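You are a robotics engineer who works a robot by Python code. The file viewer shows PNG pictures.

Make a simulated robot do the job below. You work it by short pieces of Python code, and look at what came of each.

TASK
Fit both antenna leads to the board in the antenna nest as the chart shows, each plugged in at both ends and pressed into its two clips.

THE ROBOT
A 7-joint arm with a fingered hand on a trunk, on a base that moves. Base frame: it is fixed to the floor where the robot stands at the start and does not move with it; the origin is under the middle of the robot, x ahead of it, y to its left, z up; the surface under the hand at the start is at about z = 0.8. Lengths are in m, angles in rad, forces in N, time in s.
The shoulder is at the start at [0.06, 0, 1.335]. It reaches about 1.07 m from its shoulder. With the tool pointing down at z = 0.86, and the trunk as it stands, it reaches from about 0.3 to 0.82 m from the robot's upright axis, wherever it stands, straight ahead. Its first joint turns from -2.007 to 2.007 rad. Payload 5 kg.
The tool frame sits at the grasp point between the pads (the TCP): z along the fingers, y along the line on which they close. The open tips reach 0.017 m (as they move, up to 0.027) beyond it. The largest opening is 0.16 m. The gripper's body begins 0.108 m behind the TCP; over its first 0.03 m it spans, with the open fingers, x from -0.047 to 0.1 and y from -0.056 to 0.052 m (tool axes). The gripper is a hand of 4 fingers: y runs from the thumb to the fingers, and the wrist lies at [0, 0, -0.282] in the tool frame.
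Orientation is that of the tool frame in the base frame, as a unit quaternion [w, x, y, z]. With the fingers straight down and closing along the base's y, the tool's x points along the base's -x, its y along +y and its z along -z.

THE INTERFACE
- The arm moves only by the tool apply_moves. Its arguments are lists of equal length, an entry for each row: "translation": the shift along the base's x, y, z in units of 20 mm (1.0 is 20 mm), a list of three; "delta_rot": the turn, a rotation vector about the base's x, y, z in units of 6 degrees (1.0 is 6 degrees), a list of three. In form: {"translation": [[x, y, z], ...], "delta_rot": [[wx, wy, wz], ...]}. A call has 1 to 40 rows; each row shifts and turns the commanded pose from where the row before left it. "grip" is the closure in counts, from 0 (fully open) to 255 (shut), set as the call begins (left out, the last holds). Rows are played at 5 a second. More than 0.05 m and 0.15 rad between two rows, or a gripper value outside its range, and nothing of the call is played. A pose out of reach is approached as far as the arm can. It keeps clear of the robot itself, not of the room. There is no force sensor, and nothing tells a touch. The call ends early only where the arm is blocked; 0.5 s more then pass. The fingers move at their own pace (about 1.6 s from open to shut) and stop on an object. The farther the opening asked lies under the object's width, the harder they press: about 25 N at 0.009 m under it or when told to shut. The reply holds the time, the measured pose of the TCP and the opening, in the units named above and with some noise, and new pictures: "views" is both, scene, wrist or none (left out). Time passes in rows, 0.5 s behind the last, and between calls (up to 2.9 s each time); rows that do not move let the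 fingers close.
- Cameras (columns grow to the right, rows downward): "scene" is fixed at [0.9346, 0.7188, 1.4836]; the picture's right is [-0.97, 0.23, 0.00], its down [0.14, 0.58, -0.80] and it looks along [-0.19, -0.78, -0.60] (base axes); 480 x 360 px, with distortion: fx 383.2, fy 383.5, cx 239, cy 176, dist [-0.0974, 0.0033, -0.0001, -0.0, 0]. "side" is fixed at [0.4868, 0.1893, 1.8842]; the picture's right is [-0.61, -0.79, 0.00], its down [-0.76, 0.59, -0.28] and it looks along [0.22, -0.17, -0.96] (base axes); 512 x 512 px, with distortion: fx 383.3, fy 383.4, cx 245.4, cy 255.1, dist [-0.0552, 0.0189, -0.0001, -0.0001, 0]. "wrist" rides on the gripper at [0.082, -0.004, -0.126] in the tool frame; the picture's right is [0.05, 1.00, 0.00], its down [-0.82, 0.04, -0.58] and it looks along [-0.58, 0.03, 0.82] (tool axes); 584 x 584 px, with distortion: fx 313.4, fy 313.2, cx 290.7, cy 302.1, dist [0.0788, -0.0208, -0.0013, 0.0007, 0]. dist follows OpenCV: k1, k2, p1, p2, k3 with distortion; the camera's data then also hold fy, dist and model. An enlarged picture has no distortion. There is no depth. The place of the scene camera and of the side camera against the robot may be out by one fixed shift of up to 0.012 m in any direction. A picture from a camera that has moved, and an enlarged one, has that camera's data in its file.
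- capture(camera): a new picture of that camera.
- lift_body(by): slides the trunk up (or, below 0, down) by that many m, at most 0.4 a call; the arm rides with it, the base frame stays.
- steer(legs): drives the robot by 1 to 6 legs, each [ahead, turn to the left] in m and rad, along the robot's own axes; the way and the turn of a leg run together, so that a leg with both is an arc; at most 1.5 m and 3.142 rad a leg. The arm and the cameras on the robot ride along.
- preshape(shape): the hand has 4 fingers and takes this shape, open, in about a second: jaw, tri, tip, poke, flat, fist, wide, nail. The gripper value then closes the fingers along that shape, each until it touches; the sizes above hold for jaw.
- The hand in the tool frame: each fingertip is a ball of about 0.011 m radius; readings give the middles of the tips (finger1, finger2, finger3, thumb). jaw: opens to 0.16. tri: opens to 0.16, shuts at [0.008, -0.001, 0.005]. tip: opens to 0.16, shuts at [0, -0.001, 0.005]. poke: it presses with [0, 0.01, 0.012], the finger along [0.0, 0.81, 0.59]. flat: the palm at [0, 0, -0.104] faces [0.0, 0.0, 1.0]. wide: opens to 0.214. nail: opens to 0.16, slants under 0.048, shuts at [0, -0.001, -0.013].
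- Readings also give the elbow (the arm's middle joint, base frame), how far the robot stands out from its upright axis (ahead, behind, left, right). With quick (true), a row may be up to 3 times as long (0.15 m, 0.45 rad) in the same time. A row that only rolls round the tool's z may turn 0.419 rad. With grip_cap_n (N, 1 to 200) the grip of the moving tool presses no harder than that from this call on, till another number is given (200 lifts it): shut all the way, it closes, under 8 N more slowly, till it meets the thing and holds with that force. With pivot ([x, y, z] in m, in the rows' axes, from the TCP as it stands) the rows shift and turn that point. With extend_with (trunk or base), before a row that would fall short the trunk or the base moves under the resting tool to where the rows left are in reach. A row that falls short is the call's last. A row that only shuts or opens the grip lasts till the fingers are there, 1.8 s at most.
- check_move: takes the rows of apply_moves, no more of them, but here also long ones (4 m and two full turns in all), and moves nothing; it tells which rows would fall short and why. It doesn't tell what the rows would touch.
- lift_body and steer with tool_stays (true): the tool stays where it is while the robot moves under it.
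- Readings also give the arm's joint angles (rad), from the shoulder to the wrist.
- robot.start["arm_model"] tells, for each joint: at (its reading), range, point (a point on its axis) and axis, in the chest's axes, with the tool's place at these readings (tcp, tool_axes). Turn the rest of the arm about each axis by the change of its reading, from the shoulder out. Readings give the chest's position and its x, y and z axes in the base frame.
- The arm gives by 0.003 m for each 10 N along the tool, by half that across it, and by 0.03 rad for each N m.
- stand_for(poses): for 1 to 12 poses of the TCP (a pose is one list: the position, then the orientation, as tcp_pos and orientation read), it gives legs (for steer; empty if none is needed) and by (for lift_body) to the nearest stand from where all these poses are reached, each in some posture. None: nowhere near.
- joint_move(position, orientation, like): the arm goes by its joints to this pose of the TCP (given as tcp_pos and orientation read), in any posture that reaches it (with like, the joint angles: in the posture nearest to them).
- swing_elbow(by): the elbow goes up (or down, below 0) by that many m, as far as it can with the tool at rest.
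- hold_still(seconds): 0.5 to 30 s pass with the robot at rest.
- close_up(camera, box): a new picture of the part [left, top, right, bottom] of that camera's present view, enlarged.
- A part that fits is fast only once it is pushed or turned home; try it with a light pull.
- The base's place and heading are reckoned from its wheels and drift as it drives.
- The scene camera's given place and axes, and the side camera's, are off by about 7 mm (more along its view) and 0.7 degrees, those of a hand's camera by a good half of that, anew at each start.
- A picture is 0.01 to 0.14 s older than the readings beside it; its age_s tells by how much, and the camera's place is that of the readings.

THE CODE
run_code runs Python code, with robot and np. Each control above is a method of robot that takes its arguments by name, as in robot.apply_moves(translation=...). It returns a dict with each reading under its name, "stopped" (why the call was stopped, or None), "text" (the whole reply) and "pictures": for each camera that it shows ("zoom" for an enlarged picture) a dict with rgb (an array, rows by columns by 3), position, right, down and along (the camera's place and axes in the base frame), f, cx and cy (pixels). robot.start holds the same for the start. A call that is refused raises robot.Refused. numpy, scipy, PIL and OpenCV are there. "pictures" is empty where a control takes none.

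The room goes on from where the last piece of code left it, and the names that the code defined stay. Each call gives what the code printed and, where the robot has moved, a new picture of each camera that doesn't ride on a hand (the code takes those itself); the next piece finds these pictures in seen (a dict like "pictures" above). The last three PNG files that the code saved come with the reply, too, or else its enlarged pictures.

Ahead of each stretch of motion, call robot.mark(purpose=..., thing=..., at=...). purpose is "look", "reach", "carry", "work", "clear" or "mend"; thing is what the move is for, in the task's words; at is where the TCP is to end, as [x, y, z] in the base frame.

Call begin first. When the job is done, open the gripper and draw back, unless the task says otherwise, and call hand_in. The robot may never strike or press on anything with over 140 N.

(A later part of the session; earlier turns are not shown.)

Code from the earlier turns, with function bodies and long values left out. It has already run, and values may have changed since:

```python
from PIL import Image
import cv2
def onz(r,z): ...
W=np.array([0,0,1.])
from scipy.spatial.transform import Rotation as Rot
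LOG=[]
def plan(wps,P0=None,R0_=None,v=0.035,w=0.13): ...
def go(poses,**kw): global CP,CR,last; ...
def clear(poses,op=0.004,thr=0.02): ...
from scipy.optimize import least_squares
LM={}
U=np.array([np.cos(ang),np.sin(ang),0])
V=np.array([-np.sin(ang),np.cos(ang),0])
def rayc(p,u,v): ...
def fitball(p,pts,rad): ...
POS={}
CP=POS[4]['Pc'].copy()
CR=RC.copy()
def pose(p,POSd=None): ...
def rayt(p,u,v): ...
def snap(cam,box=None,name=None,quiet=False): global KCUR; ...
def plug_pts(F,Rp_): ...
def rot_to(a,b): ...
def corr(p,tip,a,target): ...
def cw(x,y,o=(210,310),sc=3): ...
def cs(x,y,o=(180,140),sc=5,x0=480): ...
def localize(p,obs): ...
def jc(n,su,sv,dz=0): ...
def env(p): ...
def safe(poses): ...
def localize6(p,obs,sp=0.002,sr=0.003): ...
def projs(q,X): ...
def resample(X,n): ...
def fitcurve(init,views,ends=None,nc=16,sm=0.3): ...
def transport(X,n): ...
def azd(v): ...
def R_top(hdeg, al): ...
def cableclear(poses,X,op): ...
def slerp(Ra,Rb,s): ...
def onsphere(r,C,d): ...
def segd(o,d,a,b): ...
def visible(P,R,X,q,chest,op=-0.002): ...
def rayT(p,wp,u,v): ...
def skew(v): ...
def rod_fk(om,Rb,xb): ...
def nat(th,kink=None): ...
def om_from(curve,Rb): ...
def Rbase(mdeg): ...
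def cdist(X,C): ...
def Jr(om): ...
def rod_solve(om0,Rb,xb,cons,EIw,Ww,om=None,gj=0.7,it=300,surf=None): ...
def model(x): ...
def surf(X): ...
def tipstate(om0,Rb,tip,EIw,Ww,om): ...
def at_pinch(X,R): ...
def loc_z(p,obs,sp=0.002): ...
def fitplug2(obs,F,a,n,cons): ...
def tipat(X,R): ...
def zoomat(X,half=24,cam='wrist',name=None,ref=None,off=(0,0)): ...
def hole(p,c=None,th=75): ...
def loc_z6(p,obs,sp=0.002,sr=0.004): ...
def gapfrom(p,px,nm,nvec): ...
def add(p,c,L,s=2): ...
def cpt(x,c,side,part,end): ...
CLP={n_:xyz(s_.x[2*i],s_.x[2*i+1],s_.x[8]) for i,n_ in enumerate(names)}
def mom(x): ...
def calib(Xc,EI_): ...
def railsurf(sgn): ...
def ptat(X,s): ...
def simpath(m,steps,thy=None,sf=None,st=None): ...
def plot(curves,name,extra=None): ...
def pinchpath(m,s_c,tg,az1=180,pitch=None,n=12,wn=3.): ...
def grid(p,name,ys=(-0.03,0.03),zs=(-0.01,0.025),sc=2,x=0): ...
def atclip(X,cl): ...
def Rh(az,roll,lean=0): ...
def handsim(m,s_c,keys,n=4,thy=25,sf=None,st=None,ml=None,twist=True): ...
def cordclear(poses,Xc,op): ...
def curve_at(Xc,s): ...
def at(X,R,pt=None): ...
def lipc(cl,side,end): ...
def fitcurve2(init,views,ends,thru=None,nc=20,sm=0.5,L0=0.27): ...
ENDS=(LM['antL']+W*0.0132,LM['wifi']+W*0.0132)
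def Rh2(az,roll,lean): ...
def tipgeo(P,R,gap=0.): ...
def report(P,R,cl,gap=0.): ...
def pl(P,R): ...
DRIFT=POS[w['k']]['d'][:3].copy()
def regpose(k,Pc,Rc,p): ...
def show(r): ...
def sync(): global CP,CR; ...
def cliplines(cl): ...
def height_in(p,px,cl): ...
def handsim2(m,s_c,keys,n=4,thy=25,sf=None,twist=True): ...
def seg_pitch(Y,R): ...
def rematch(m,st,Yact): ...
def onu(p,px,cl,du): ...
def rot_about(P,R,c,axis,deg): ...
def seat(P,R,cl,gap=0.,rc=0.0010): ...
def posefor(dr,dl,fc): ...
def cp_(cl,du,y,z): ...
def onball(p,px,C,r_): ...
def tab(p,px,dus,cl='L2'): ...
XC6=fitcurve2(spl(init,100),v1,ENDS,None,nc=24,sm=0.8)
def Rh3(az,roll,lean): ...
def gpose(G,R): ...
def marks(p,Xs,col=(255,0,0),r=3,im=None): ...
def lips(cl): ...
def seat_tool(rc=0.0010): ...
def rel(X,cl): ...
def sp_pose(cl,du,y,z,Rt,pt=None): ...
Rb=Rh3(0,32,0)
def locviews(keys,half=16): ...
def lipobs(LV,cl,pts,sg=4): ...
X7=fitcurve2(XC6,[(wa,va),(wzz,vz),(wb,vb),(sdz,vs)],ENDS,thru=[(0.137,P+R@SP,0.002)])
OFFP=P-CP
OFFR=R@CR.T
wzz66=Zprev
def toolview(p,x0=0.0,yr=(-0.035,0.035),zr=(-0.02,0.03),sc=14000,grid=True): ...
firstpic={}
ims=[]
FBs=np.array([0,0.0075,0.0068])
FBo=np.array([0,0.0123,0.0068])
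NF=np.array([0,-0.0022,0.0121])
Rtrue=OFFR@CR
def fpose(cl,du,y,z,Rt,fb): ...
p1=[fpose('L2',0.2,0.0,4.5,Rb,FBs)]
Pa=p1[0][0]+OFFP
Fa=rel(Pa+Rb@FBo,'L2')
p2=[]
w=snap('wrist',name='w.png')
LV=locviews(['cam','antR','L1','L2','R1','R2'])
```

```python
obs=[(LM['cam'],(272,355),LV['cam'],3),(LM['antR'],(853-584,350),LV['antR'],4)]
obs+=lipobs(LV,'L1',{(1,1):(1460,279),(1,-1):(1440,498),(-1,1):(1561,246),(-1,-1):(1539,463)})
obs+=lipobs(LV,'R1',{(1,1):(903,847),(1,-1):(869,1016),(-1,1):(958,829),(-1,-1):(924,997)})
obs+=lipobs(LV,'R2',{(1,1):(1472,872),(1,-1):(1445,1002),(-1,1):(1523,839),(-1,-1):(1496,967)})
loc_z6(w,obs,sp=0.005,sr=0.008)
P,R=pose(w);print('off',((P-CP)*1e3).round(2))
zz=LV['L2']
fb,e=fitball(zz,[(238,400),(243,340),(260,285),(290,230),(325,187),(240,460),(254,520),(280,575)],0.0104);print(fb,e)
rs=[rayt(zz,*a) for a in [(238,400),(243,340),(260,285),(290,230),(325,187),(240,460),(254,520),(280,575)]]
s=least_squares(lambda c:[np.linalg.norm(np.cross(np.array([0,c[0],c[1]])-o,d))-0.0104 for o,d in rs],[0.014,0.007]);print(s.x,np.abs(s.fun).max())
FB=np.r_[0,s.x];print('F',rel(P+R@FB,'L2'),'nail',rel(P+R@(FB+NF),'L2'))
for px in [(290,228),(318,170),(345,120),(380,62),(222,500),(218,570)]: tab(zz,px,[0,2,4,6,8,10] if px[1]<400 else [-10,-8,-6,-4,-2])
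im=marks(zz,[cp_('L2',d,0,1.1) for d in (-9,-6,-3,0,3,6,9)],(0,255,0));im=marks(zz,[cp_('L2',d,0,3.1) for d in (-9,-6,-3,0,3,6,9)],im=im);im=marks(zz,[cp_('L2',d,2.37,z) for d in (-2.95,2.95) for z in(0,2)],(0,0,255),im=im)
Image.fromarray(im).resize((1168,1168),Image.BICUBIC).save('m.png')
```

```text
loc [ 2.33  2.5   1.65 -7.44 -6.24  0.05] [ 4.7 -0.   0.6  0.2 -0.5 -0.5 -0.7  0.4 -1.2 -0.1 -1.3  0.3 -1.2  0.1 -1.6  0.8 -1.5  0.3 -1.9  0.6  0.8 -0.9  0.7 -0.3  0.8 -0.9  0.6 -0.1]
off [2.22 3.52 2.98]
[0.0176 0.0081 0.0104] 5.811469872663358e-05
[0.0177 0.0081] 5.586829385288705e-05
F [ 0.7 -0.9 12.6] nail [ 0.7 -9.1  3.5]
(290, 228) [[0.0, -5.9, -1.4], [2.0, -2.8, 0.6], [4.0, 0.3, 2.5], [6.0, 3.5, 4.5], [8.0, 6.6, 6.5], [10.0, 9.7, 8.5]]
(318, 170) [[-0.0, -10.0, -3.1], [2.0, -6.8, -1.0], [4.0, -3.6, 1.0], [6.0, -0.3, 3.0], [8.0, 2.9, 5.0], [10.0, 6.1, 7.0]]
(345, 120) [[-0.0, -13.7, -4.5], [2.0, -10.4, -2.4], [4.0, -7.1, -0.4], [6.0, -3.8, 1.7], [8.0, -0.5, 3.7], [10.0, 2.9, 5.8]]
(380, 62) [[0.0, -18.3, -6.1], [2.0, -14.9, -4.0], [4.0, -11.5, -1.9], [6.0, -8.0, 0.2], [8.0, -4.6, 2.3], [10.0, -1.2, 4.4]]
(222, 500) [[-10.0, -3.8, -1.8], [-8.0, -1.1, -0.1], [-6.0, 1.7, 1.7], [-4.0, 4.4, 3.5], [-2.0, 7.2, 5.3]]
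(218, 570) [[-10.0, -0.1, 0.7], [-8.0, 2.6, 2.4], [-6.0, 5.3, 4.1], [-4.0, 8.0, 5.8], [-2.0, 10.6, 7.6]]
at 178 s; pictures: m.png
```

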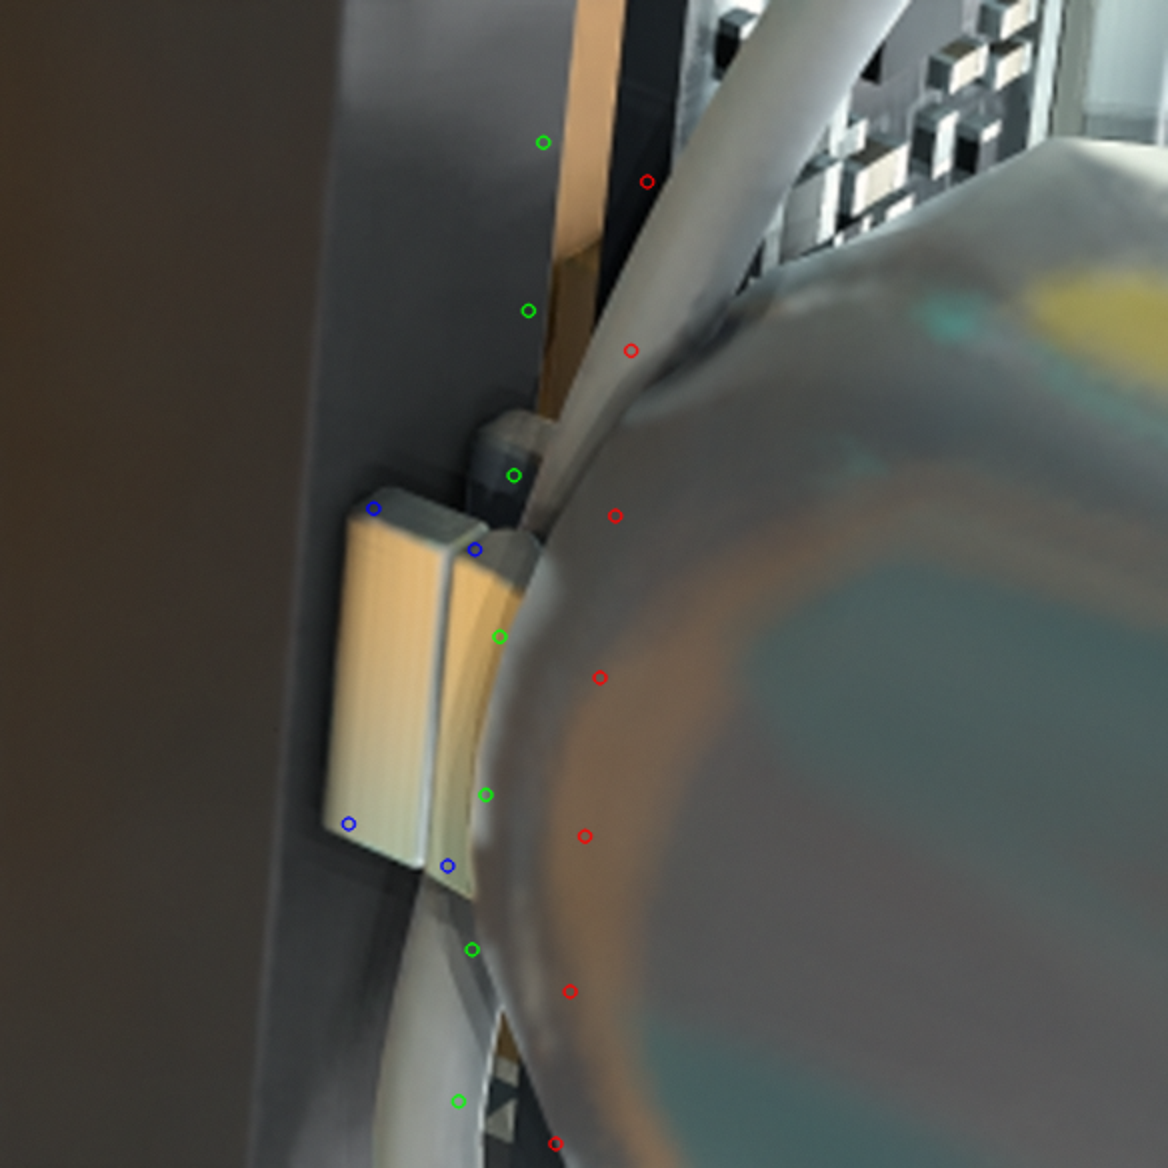

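```python
zzp=zz
Rq=Rh3(0,52,0);ps=plan([fpose('L2',1.5,1.3,4.2,Rq,FBo)+(0.0012,)])
robot.mark(purpose='work',thing='grey lead, near left clip',at=list(ps[-1][0]-DRIFT))
r=go(ps,grip_cap_n=30)
dprev=POS[w['k']]['d'].copy();Pprev=P.copy()
w=snap('wrist',name='w.png');wz=snap('wrist',[243,200,353,310],'wz.png')
POS[w['k']]['d']=np.r_[Pprev-POS[w['k']]['P'],dprev[3:]]
LV=locviews(['cam','antR','L1','L2','R1','R2'])
```

```text
t 178.8 stopped None uv [0.0389 0.0515 0.8495] err mm [-0.3  2.2  5.8] deg [-0.32  0.15 -0.06]
 open 0.0042 tips [[0.0301, 0.124, -0.0152], [-0.0006, 0.0165, 0.0079], [-0.0297, 0.1234, -0.0132], [-0.0001, -0.0153, 0.0035]] q [-0.698, 1.518, -0.449, 1.141, -0.489, 1.534, 2.086] elbow [-0.18  0.14  1.32]
pose 69 reading-chain [-0.3  2.2  5.8] cam-chain [-1.7  2.7  5.2] [-0.32  0.15 -0.06]
w.png wrist id 336 f 313.4 c 290.7 302.1
wz.png wrist id 337 f 1668.3 c 253.6 540.3
at 179 s; pictures: scene, side, w.png, wz.png, m.png
```

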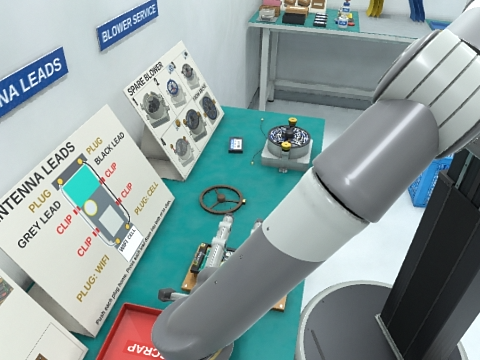

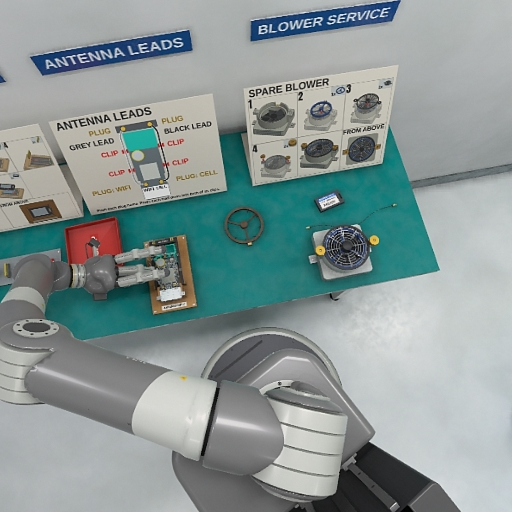

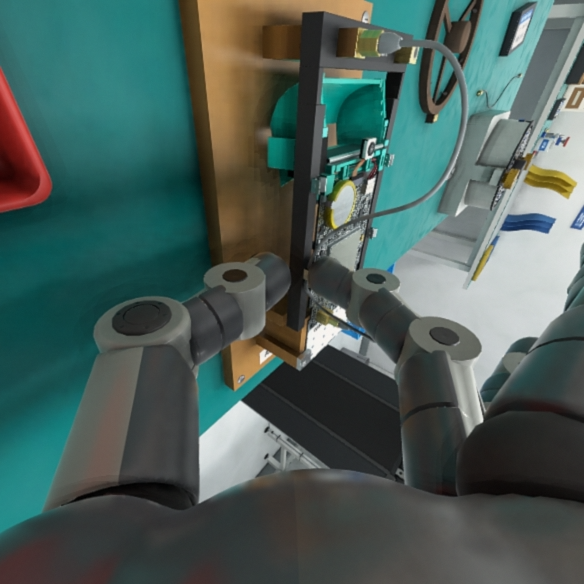

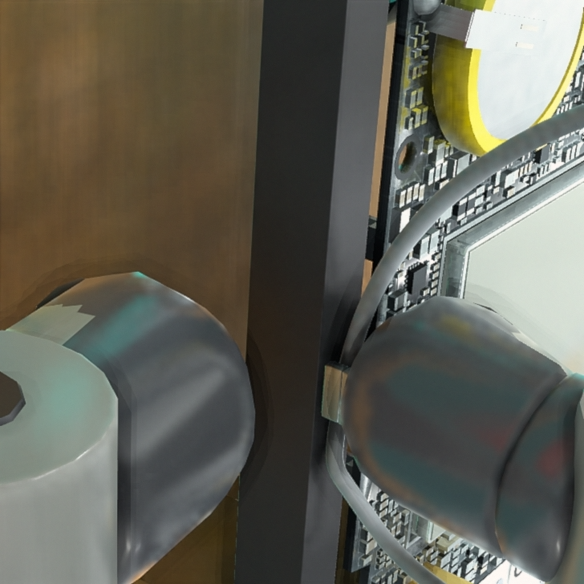

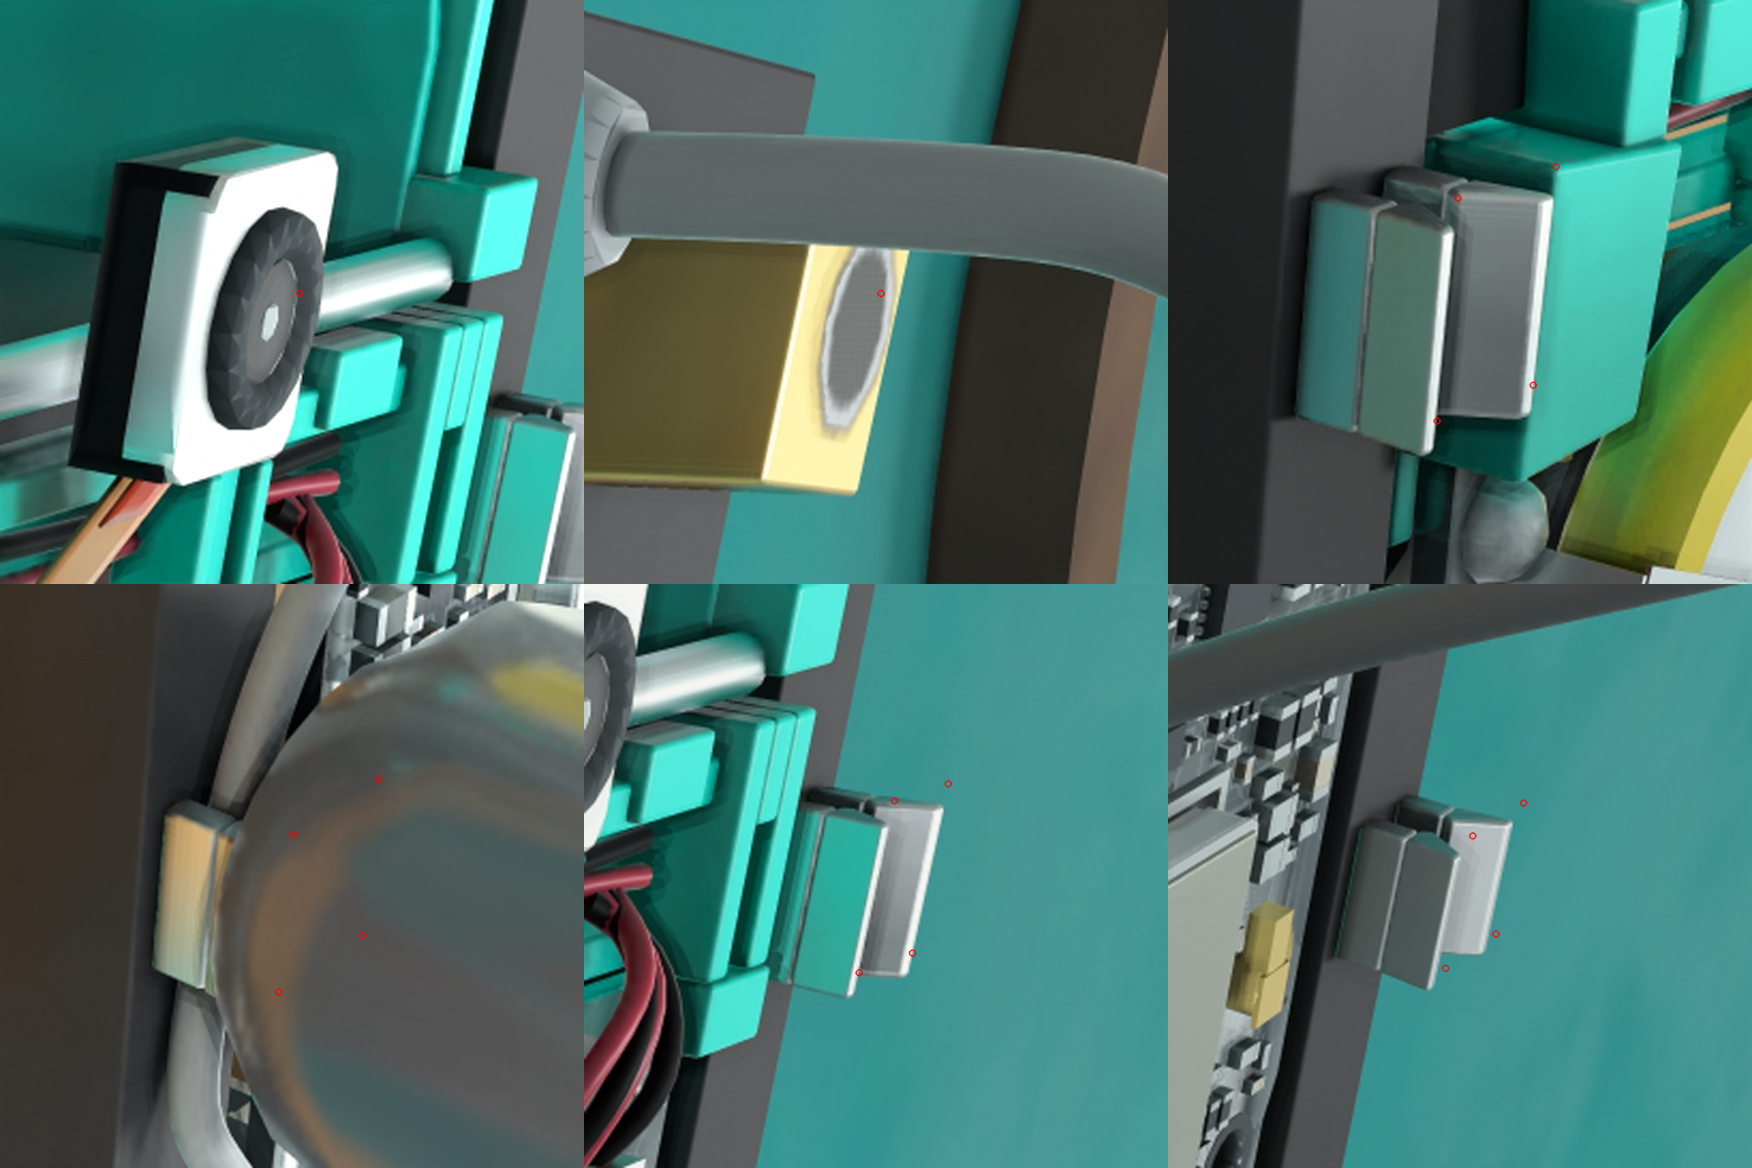

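```python
obs=[(LM['cam'],(269,322),LV['cam'],4),(LM['antR'],(855-584,333),LV['antR'],5)]
obs+=lipobs(LV,'L1',{(1,1):(1447,229),(1,-1):(1427,450),(-1,1):(1547,198),(-1,-1):(1526,414)})
obs+=lipobs(LV,'R1',{(1,1):(884,824),(1,-1):(850,993),(-1,1):(940,807),(-1,-1):(905,972)})
obs+=lipobs(LV,'R2',{(1,1):(1458,855),(1,-1):(1431,986),(-1,1):(1509,822),(-1,-1):(1482,950)})
obs+=[(cp_('L2',2.95,2.37,0),(168,232),LV['L2'],3),(cp_('L2',-2.95,2.37,0),(155,387),LV['L2'],3)]
loc_z6(w,obs,sp=0.005,sr=0.008)
P,R=pose(w);zz=LV['L2']
def fitF(zz,pts,rad=0.0104,g=(0.014,0.007)):
    rs=[rayt(zz,*a) for a in pts]
    s=least_squares(lambda c:[np.linalg.norm(np.cross(np.array([0,c[0],c[1]])-o,d))-rad for o,d in rs],list(g));print('ball',(s.x*1e3).round(1),round(np.abs(s.fun).max()*1e3,2));return np.r_[0,s.x]
FB=fitF(zz,[(216,380),(219,320),(236,255),(265,195),(305,135),(217,430),(232,490),(265,560)]);print('F',rel(P+R@FB,'L2'),'nail',rel(P+R@(FB+NF),'L2'))
im=marks(zz,[cp_('L2',d,0,1.1) for d in (-9,-6,-3,0,3,6,9)],(0,255,0));im=marks(zz,[cp_('L2',d,0,3.1) for d in (-9,-6,-3,0,3,6,9)],im=im);im=marks(zz,[cp_('L2',d,2.37,z) for d in (-2.95,2.95) for z in(0,2)],(0,0,255),im=im)
Image.fromarray(im).resize((1168,1168),Image.BICUBIC).save('m.png')
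wa=snap('wrist',[290,20,500,230],'wa.png');sdz=snap('side',[135,235,185,300],'sd.png')
```

```text
loc [ 2.04  2.37  2.75 -7.23 -3.99  0.2 ] [ 4.1  0.1  2.4 -1.4 -0.9  0.3 -1.1  0.4 -1.4 -0.  -1.8  0.3 -0.8  0.2 -1.2  0.8 -1.4  0.1 -1.6  1.   0.2 -0.1  0.1  0.1  0.1 -0.1 -0.   0.5  1.3
 -1.1  1.5 -0.5]
ball [16.9  7.3] 0.19
F [ 1.5 -0.2 12.7] nail [ 1.5 -8.4  3.6]
wa.png wrist id 344 f 901.1 c 2.1 778.4
sd.png side id 345 f 3003.9 c 927.7 158.3
at 179 s; pictures: m.png, wa.png, sd.png
```

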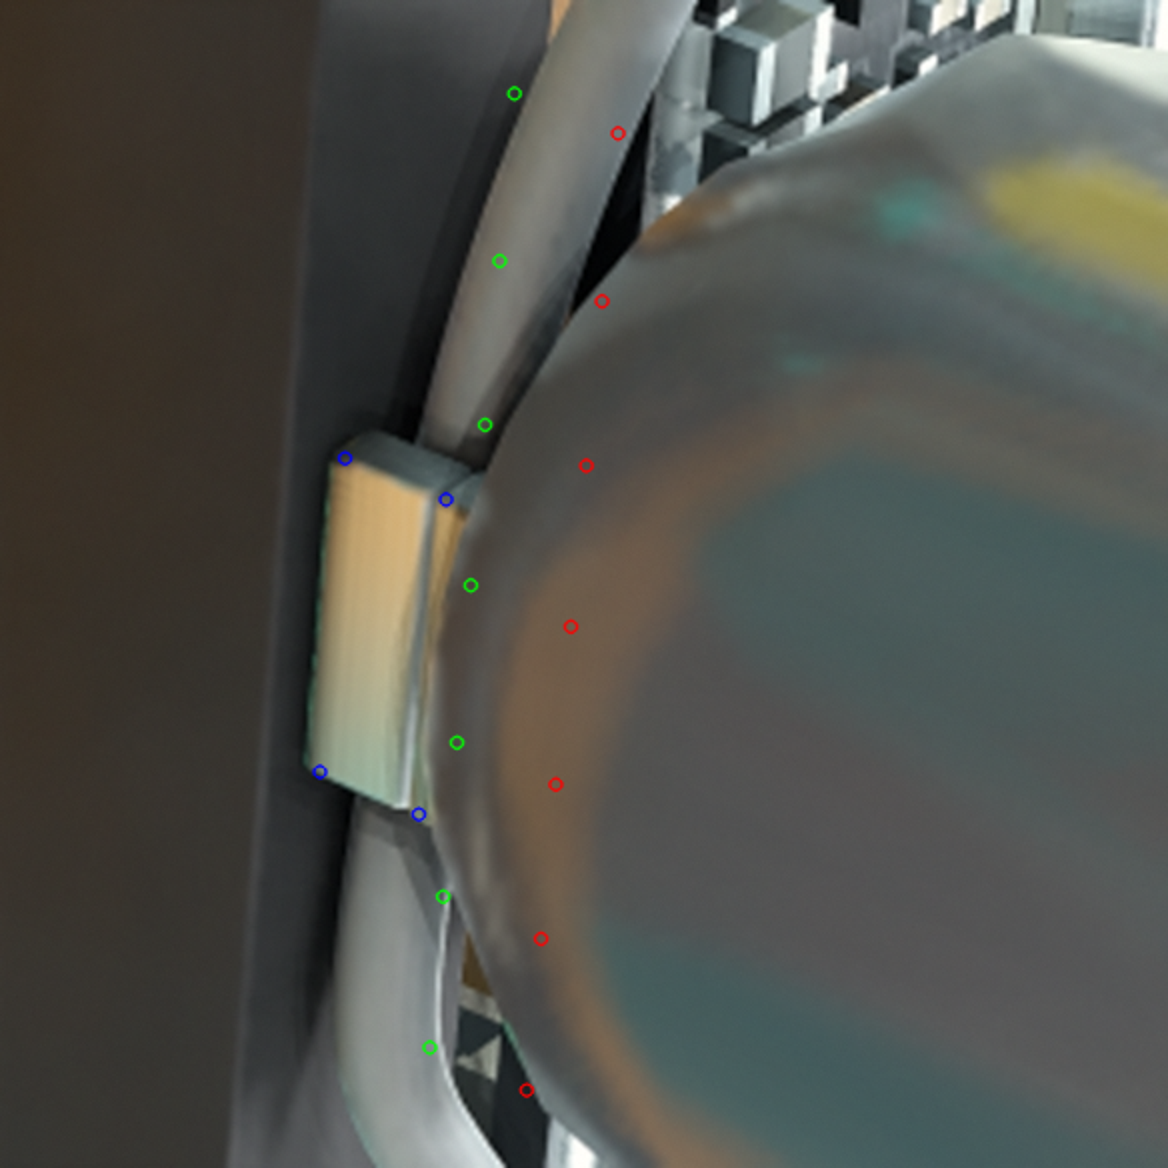

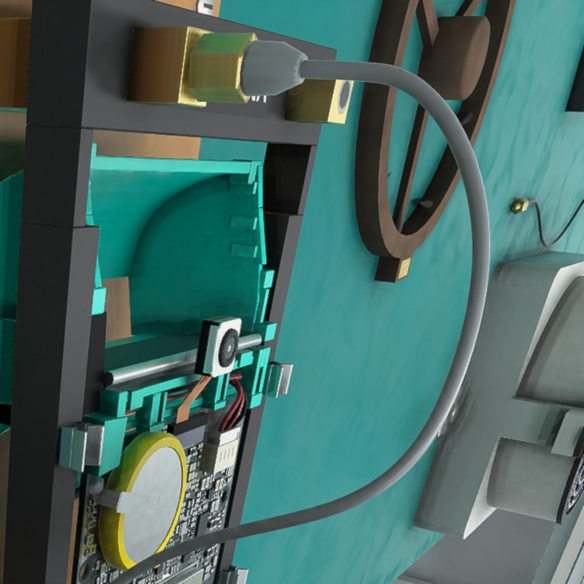

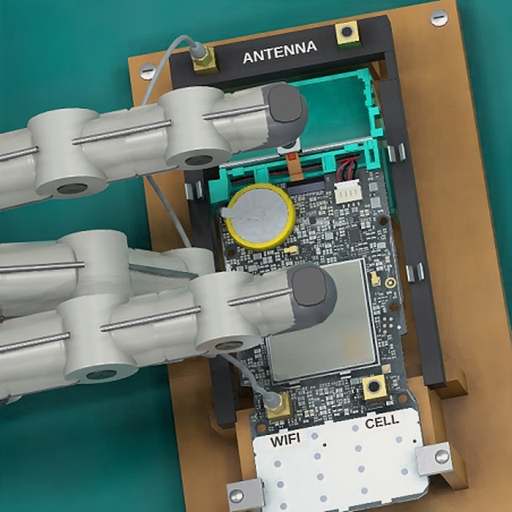

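```python
ims=[]
for k in (0,1,49,13):
    c=[p for p in LOG if p['k']==k and p['cam']=='wrist' and p['f']<400]
    print(k,[p['id'] for p in c])
    if c: ims.append(cv2.resize(c[0]['rgb'][150:450],None,fx=2,fy=2,interpolation=cv2.INTER_CUBIC))
Image.fromarray(np.vstack(ims)).save('m.png')
print(robot.start['pictures'].keys())
```

```text
0 [0]
1 [4]
49 [202]
13 []
dict_keys(['scene', 'wrist', 'side'])
at 179 s; pictures: m.png
```

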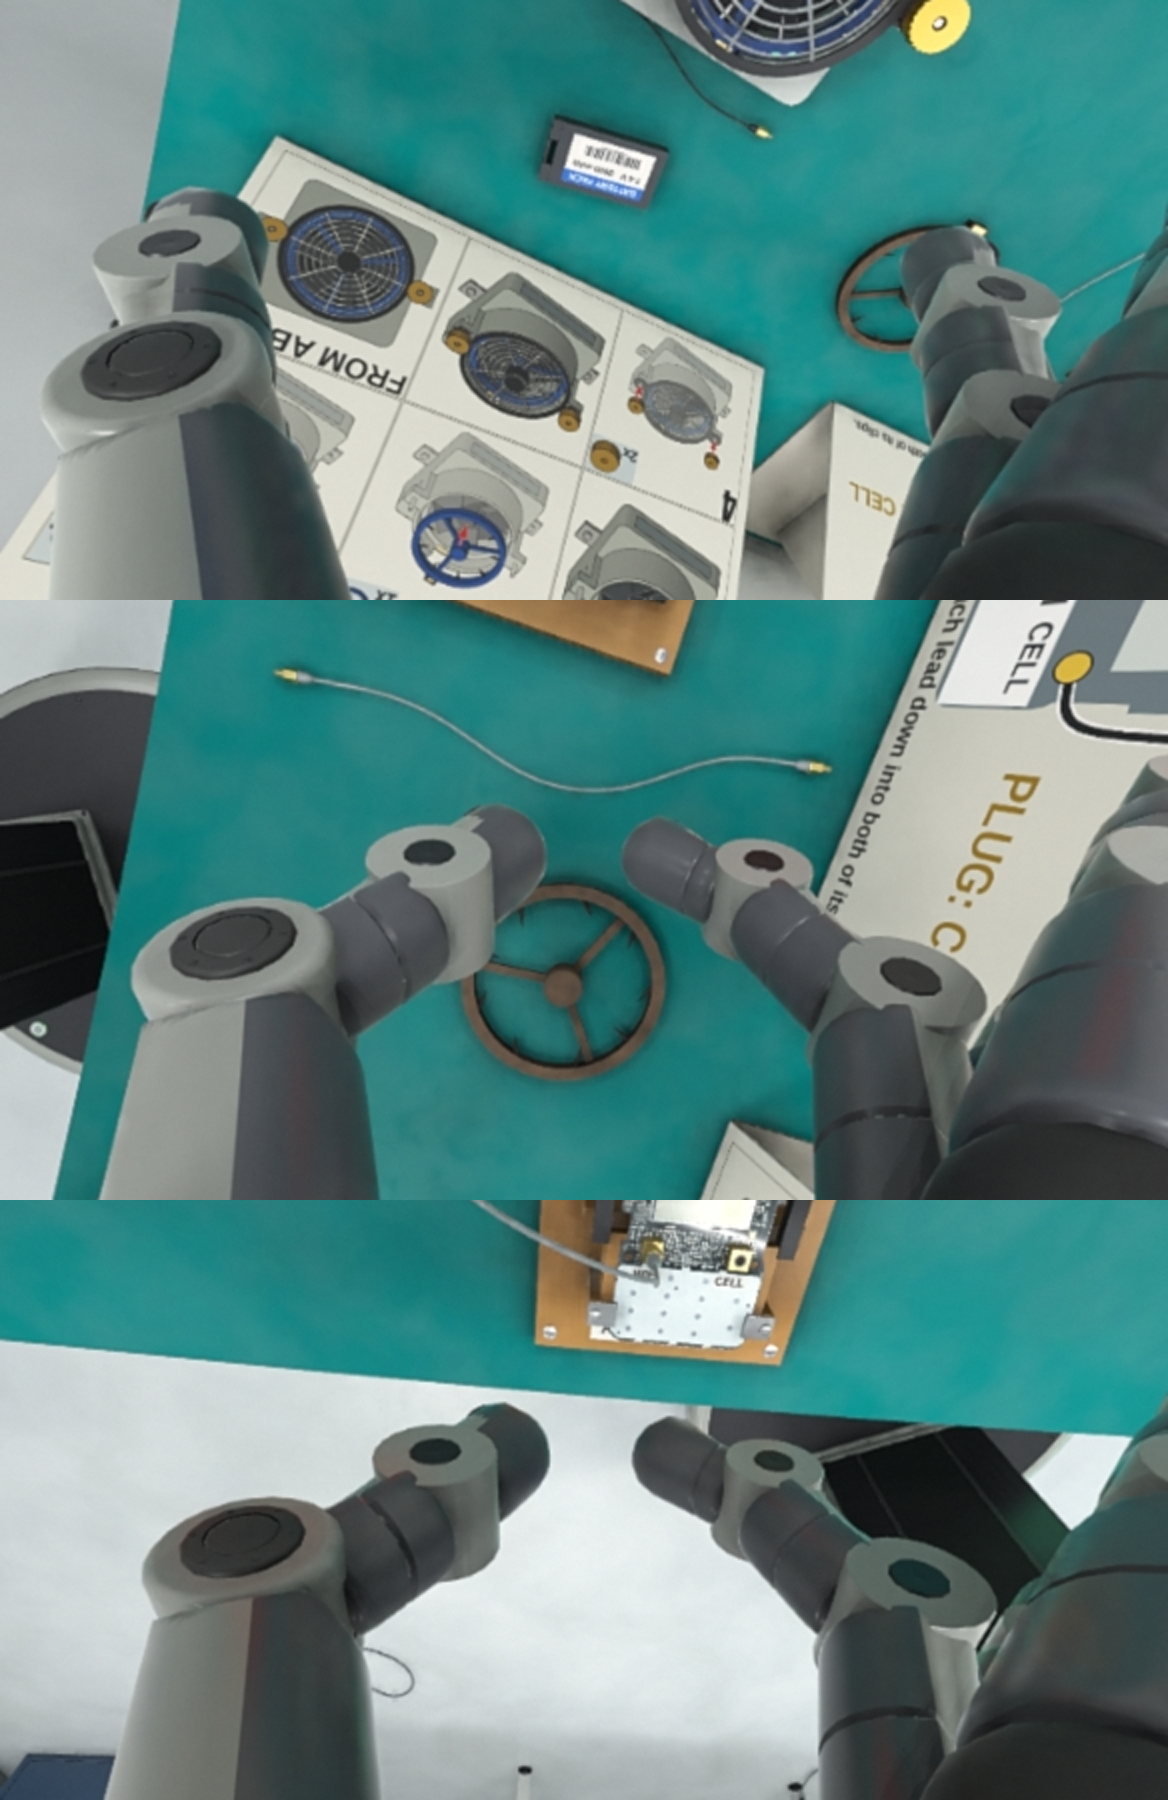

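```python
def onx(p,px,x):
    o,d=rayt(p,*px);X=o+d*(x-o[0])/d[0];return X[1:]*1e3
def cv_(a,row): return (a[0]/2,(a[1]-600*row)/2+150)
data={0:(0,(169,243),(150,359),(1002,287),(1035,405)),1:(1,(428,852),(232,944),(764,859),(911,975)),49:(2,(434,1451),(243,1539),(774,1461),(919,1579))}
for k,(row,td,tm,fd,fm) in data.items():
    p=[q for q in LOG if q['k']==k and q['cam']=='wrist' and q['f']<400][0];t=p['tips']*1e3
    a=onx(p,cv_(td,row),0.0135);b=onx(p,cv_(fd,row),0.0115)
    print(k,'T',t[3,1:],'td',a.round(1),'tm',onx(p,cv_(tm,row),0.016).round(1),'ang',np.degrees(np.arctan2(*(t[3,1:]-a))).round(1),'| F',t[1,1:],'fd',b.round(1),'fm',onx(p,cv_(fm,row),0.0125).round(1),'ang',np.degrees(np.arctan2(*(t[1,1:]-b))).round(1))
p=LOG[287];t=p['tips']*1e3;a=onx(p,(245,276),0.0135);b=onx(p,(359,278),0.0115);print('shut',a,np.degrees(np.arctan2(*(t[3,1:]-a))),b,np.degrees(np.arctan2(*(t[1,1:]-b))))
p=LOG[336];t=p['tips']*1e3;a=onx(p,(234,276),0.0135);b=onx(p,(376,278),0.0115);print('now',a,np.degrees(np.arctan2(*(t[3,1:]-a))),b,np.degrees(np.arctan2(*(t[1,1:]-b))))
print({k:(v if not isinstance(v,(dict,np.ndarray)) else '..') for k,v in robot.start.items() if k!='text'})
```

```text
0 T [-92.9   4.4] td [-85.3 -19.5] tm [-67.7 -57.2] ang -17.6 | F [91.1  6.3] fd [ 85.4 -19.2] fm [ 70.4 -55.8] ang 12.6
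1 T [-22.8   4.2] td [-34.6 -18. ] tm [-57.8 -53. ] ang 28.0 | F [19.6  6.8] fd [ 38.1 -11.5] fm [ 53.6 -49.8] ang -45.3
49 T [-21.9   4. ] td [-33.5 -17.5] tm [-56.7 -51.7] ang 28.3 | F [20.5  6.6] fd [ 40.1 -12.1] fm [ 54.5 -50.8] ang -46.3
shut [-21.8937 -16.8647] 30.458933988135033 [ 27.9699 -10.963 ] -48.89710102640921
now [-26.4527 -17.2825] 28.219696256803427 [ 35.6456 -10.357 ] -46.36097339759047
{'stopped': None, 'time': 0.0, 'tcp_pos': [0.4033, -0.3233, 1.0913], 'orientation': [0.001, 0.0, 1.0, 0.0], 'opening': 0.1598, 'shape': 'jaw', 'fingertips': [[0.0303, 0.0902, 0.0074], [0.0004, 0.0904, 0.007], [-0.0298, 0.0897, 0.0069], [0.0005, -0.0918, 0.0043]], 'joint angles': [0.826, 0.457, 0.079, 2.049, -0.248, 0.74, -2.473], 'elbow': [0.2011, -0.1479, 1.6641], 'trunk travel left (down, up)': [-0.944, 0.046], 'robot x, y, heading': [-0.0013, 0.0045, -0.003], 'stands out': [0.469, 0.302, 0.345, 0.432], 'chest position': [-0.0006, -0.0009, 1.3356], 'chest axes': [[1.0, 0.0, 0.0], [0.0, 1.0, 0.0], [0.0, 0.0, 1.0]], 'pictures': '..', 'arm_model': '..'}
at 179 s; pictures: none, as the robot has not moved
```

```python
R1_=Rh3(0,50,0);R2_=Rh3(0,38,0)
ps=plan([fpose('L2',1.5,0.0,17,R1_,FBo)+(0.007,),fpose('L2',6,-5,42,R2_,FBo)+(0.013,)])
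safe(ps)
robot.mark(purpose='clear',thing='grey lead, near left clip',at=list(ps[-1][0]-DRIFT))
r=go(ps)
w=snap('wrist',name='w.png')
POS[w['k']]['d']=np.r_[CP+OFFP-POS[w['k']]['P'],POS[65]['d'][3:]]
LV=locviews(['cam','antR','L1','L2','R1','R2'])
sdz=snap('side',[135,235,185,300],'sd.png')
```

```text
rows 5 net turn 14.0
t 180.2 stopped None uv [0.044  0.0448 0.8841] err mm [-0.3  0.7 -0.6] deg [0.02 0.16 0.06]
 open 0.0035 tips [[0.0301, 0.124, -0.0152], [0.0005, 0.0116, 0.006], [-0.0296, 0.1233, -0.0138], [-0.0001, -0.0153, 0.0035]] q [-0.661, 1.248, -0.41, 1.487, -0.335, 1.143, 2.147] elbow [-0.17  0.12  1.42]
pose 70 reading-chain [-0.3  0.7 -0.6] cam-chain [-1.4  2.  -1. ] [0.02 0.16 0.06]
w.png wrist id 346 f 313.4 c 290.7 302.1
sd.png side id 353 f 3003.9 c 927.7 158.3
at 180 s; pictures: scene, side, w.png, m.png, sd.png
```

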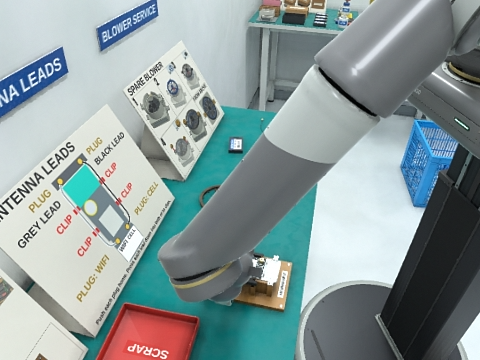

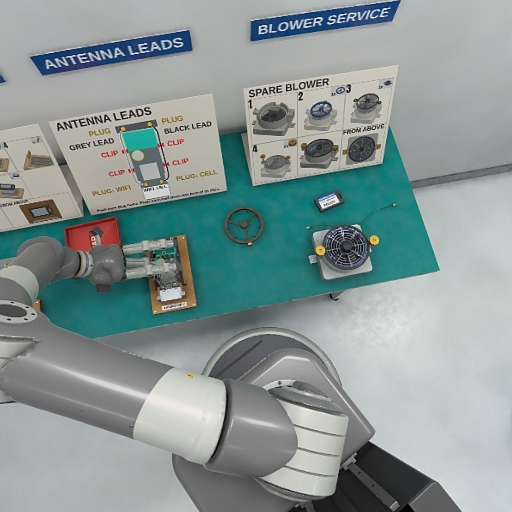

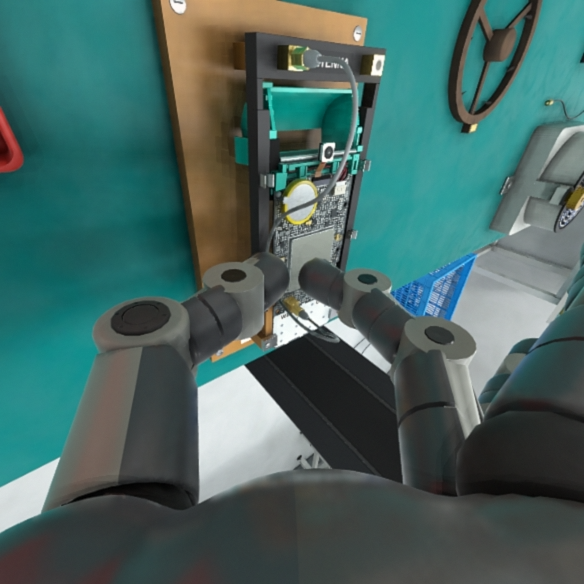

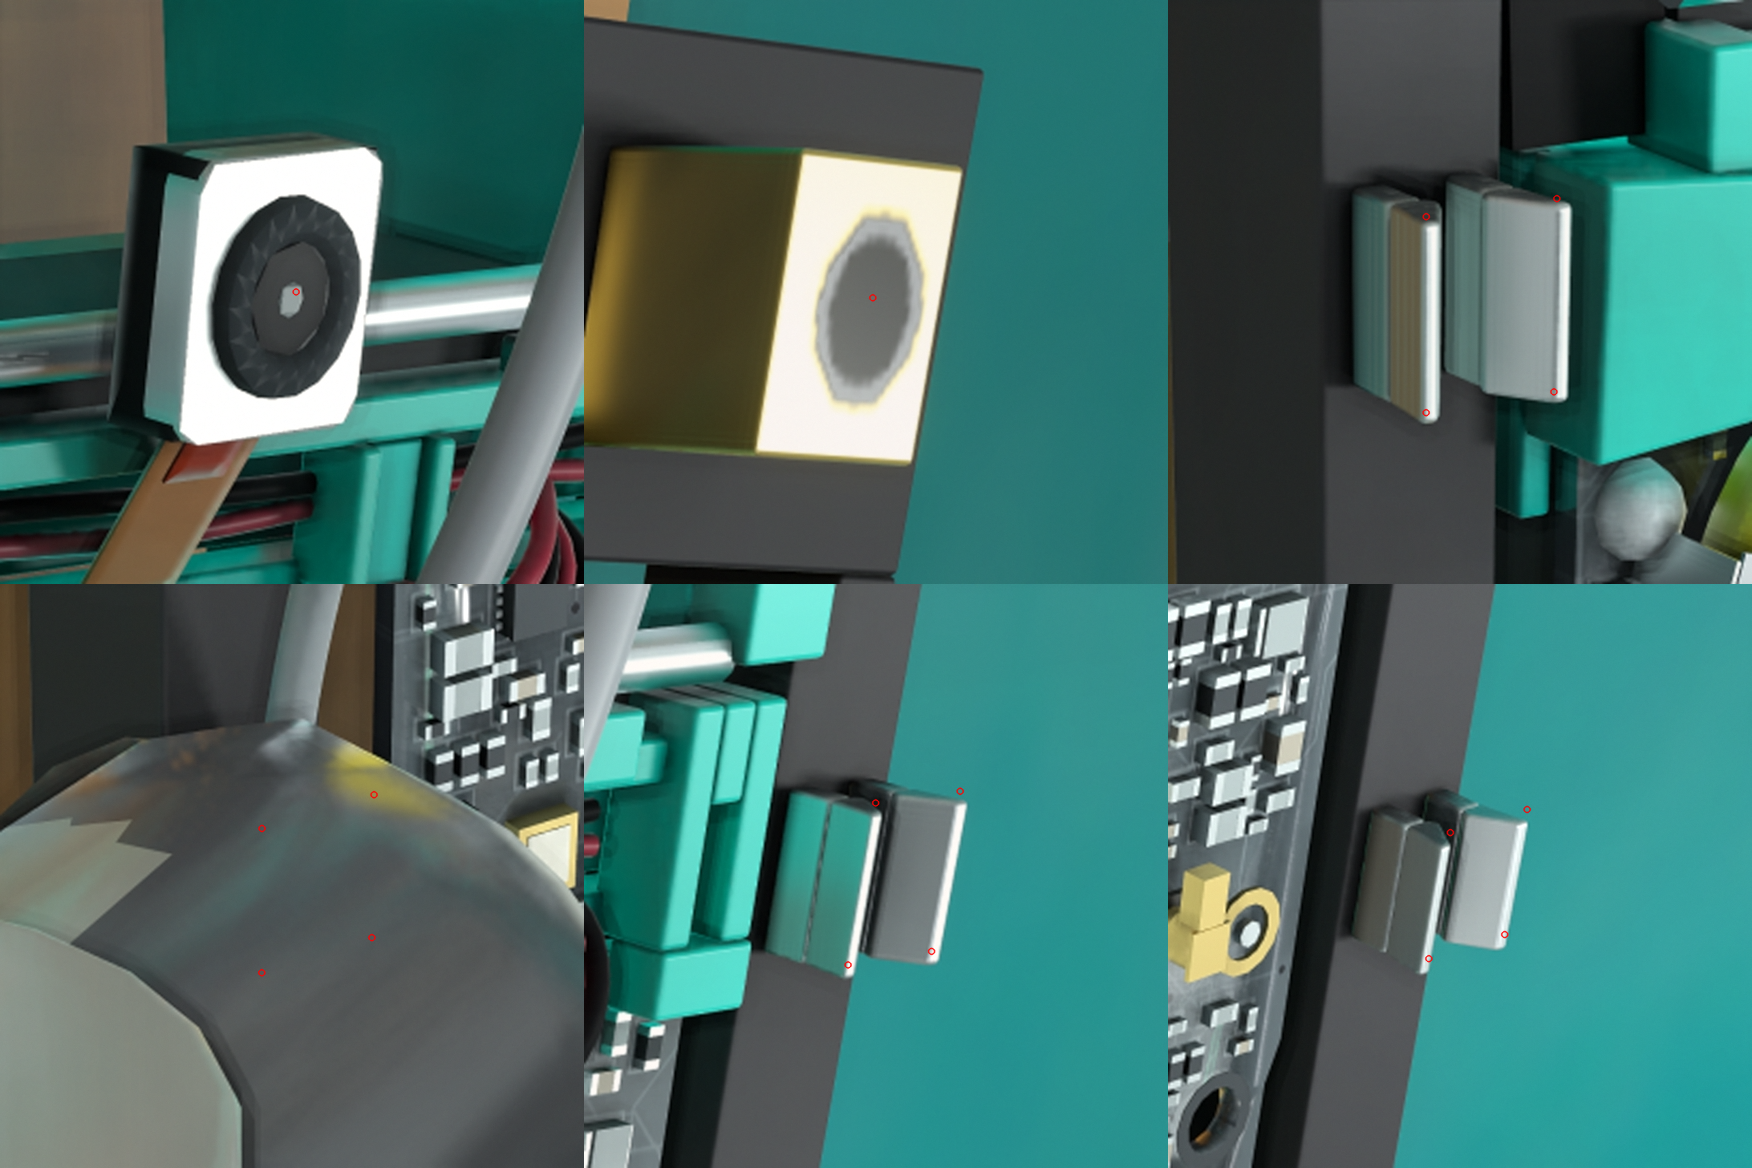

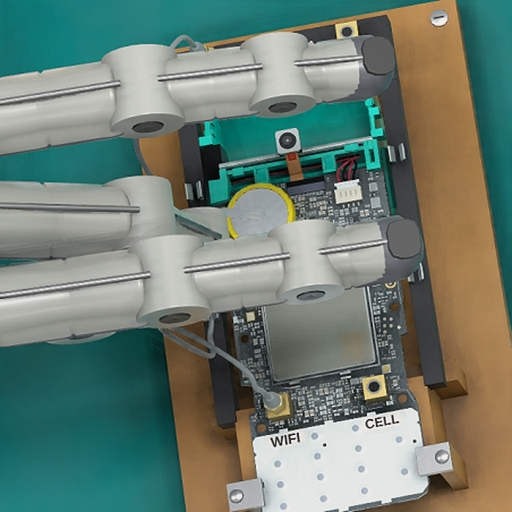

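```python
obs=[(LM['cam'],(291,300),LV['cam'],4),(LM['antR'],(869-584,311),LV['antR'],4)]
obs+=lipobs(LV,'L1',{(1,1):(1432,222),(1,-1):(1431,417),(-1,1):(1563,205),(-1,-1):(1559,396)})
obs+=lipobs(LV,'R1',{(1,1):(875,813),(1,-1):(847,974),(-1,1):(960,802),(-1,-1):(932,959)})
obs+=lipobs(LV,'R2',{(1,1):(1445,846),(1,-1):(1424,971),(-1,1):(1522,823),(-1,-1):(1499,946)})
loc_z6(w,obs,sp=0.003,sr=0.005)
P,R=pose(w);print('off',((P-CP)*1e3).round(2),np.degrees(Rot.from_matrix(R@CR.T).as_rotvec()).round(2))
wa2=snap('wrist',[215,45,435,265],'wa.png');wb=snap('wrist',[255,265,345,355],'wb.png');sdz=snap('side',[140,240,175,295],'sd.png')
```

```text
loc [ 1.14  1.26 -0.19 -4.99 -4.45  3.67] [ 1.8  0.   0.9  0.1 -0.4 -0.1 -0.4  0.2 -0.6 -0.3 -0.5  0.4 -0.4  0.2 -0.4  0.4 -0.7  0.1 -0.9  0.9  0.5 -0.8  0.3 -0.5  0.3 -0.8  0.5 -0.2]
off [ 0.8   1.8  -0.52] [-0.31 -0.2   0.22]
wa.png wrist id 354 f 842.9 c 202.4 672.0
wb.png wrist id 355 f 2035.0 c 231.8 240.8
sd.png side id 356 f 3550.9 c 1072.9 140.5
at 180 s; pictures: wa.png, wb.png, sd.png
```

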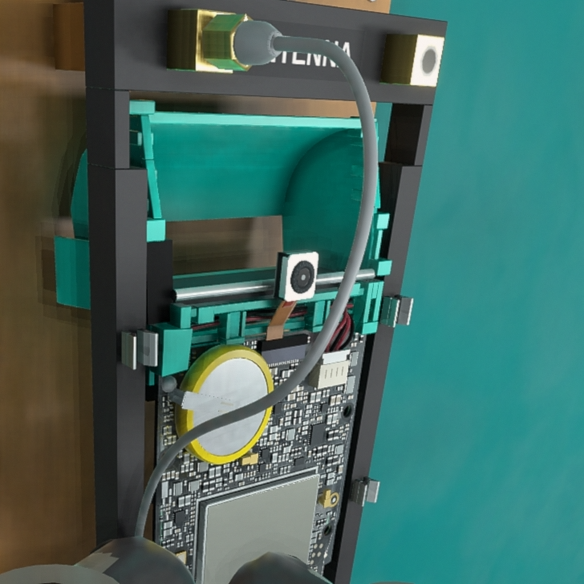

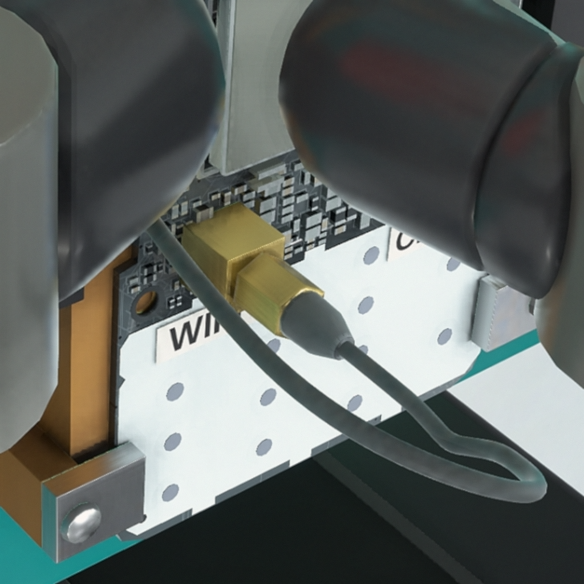

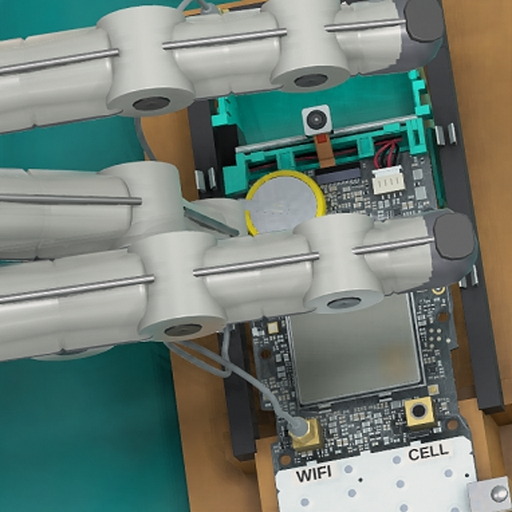

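```python
va=[(285,43),(310,45),(335,52),(353,72),(365,105),(370,150),(369,195),(360,245),(345,290),(327,333),(305,370),(280,394),(250,410),(220,421),(195,433),(172,452),(156,478),(145,505),(139,530)]
vb=[(165,240),(200,285),(240,332),(280,374),(330,410),(380,443),(430,468),(480,486),(515,492),(537,486),(525,468),(500,453),(470,447),(450,441),(420,410),(385,378),(355,355)]
vs=[(139,122),(142,140),(149,157),(226,330),(225,350),(226,368),(205,368),(180,351),(205,352),(235,367),(255,383),(275,405),(288,420)]
sd353=LOG[353];vs2=[(192,41),(183,39),(175,44),(137,147),(140,165),(146,176)]
vL=[(312,10),(300,70),(291,125)]
init=resample(X7,200)[0]
X8=fitcurve2(XC6,[(wa2,va),(wb,vb),(sdz,vs),(sd353,vs2),(LV['L2'],vL)],ENDS,thru=[(0.139,cp_('L2',0,0,1.2),np.array([0.005,0.0003,0.0005]))],nc=26)
for s in np.arange(0.0,0.27,0.01):
    X,t=curve_at(X8,max(s,0.002));print(round(s,3),rel(X,'L2'),(np.array([t@U,t@V,t@W])).round(2))
ims=[marks(p,resample(X8,55)[0],r=2) for p in (wa2,wb)]+[cv2.resize(marks(sdz,resample(X8,55)[0],r=1),(584,584))]
Image.fromarray(np.hstack(ims)).save('m.png')
```

```text
curve rms 0.95 length 0.271
0.0 [ 92.7 -10.6  24.2] [ 0.05 -0.13  0.99]
0.01 [ 92.3 -10.9  32.2] [-0.18  0.07  0.98]
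0.02 [88.7 -8.9 41.2] [-0.51  0.29  0.81]
0.03 [82.4 -5.5 48.2] [-0.72  0.38  0.59]
0.04 [74.5 -1.6 53. ] [-0.84  0.41  0.35]
0.05 [65.6  2.5 55.1] [-0.92  0.38  0.06]
0.06 [56.5  6.  53.7] [-0.87  0.32 -0.38]
0.07 [48.9  8.5 47.7] [-0.62  0.16 -0.77]
0.08 [43.8  9.1 39.2] [-0.46 -0.03 -0.89]
0.09 [39.   8.1 30.5] [-0.53 -0.17 -0.83]
0.1 [33.3  6.  22.5] [-0.61 -0.22 -0.76]
0.11 [26.7  3.8 15.3] [-0.7  -0.22 -0.68]
0.12 [19.1  1.8  9. ] [-0.81 -0.17 -0.57]
0.13 [10.4  0.6  4.1] [-0.92 -0.07 -0.38]
0.14 [0.7 0.4 1.8] [-1.    0.01 -0.04]
0.15 [-8.9  0.5  3.9] [-0.88  0.03  0.47]
0.16 [-15.9   1.1  10.9] [-0.46  0.1   0.88]
0.17 [-18.    2.8  20.4] [0.01 0.24 0.97]
0.18 [-16.7   5.7  29.9] [0.19 0.31 0.93]
0.19 [-15.1   8.3  39.5] [0.07 0.17 0.98]
0.2 [-15.6   8.2  49.4] [-0.18 -0.24  0.95]
0.21 [-18.6   3.3  57.4] [-0.41 -0.7   0.58]
0.22 [-23.5  -4.8  60.2] [-0.55 -0.84 -0.01]
0.23 [-29.3 -12.3  57.4] [-0.59 -0.62 -0.52]
0.24 [-34.7 -17.2  50.6] [-0.48 -0.35 -0.81]
0.25 [-38.8 -19.4  41.8] [-0.32 -0.12 -0.94]
0.26 [-40.5 -20.   31.9] [ 0.02 -0.02 -1.  ]
at 180 s; pictures: m.png
```

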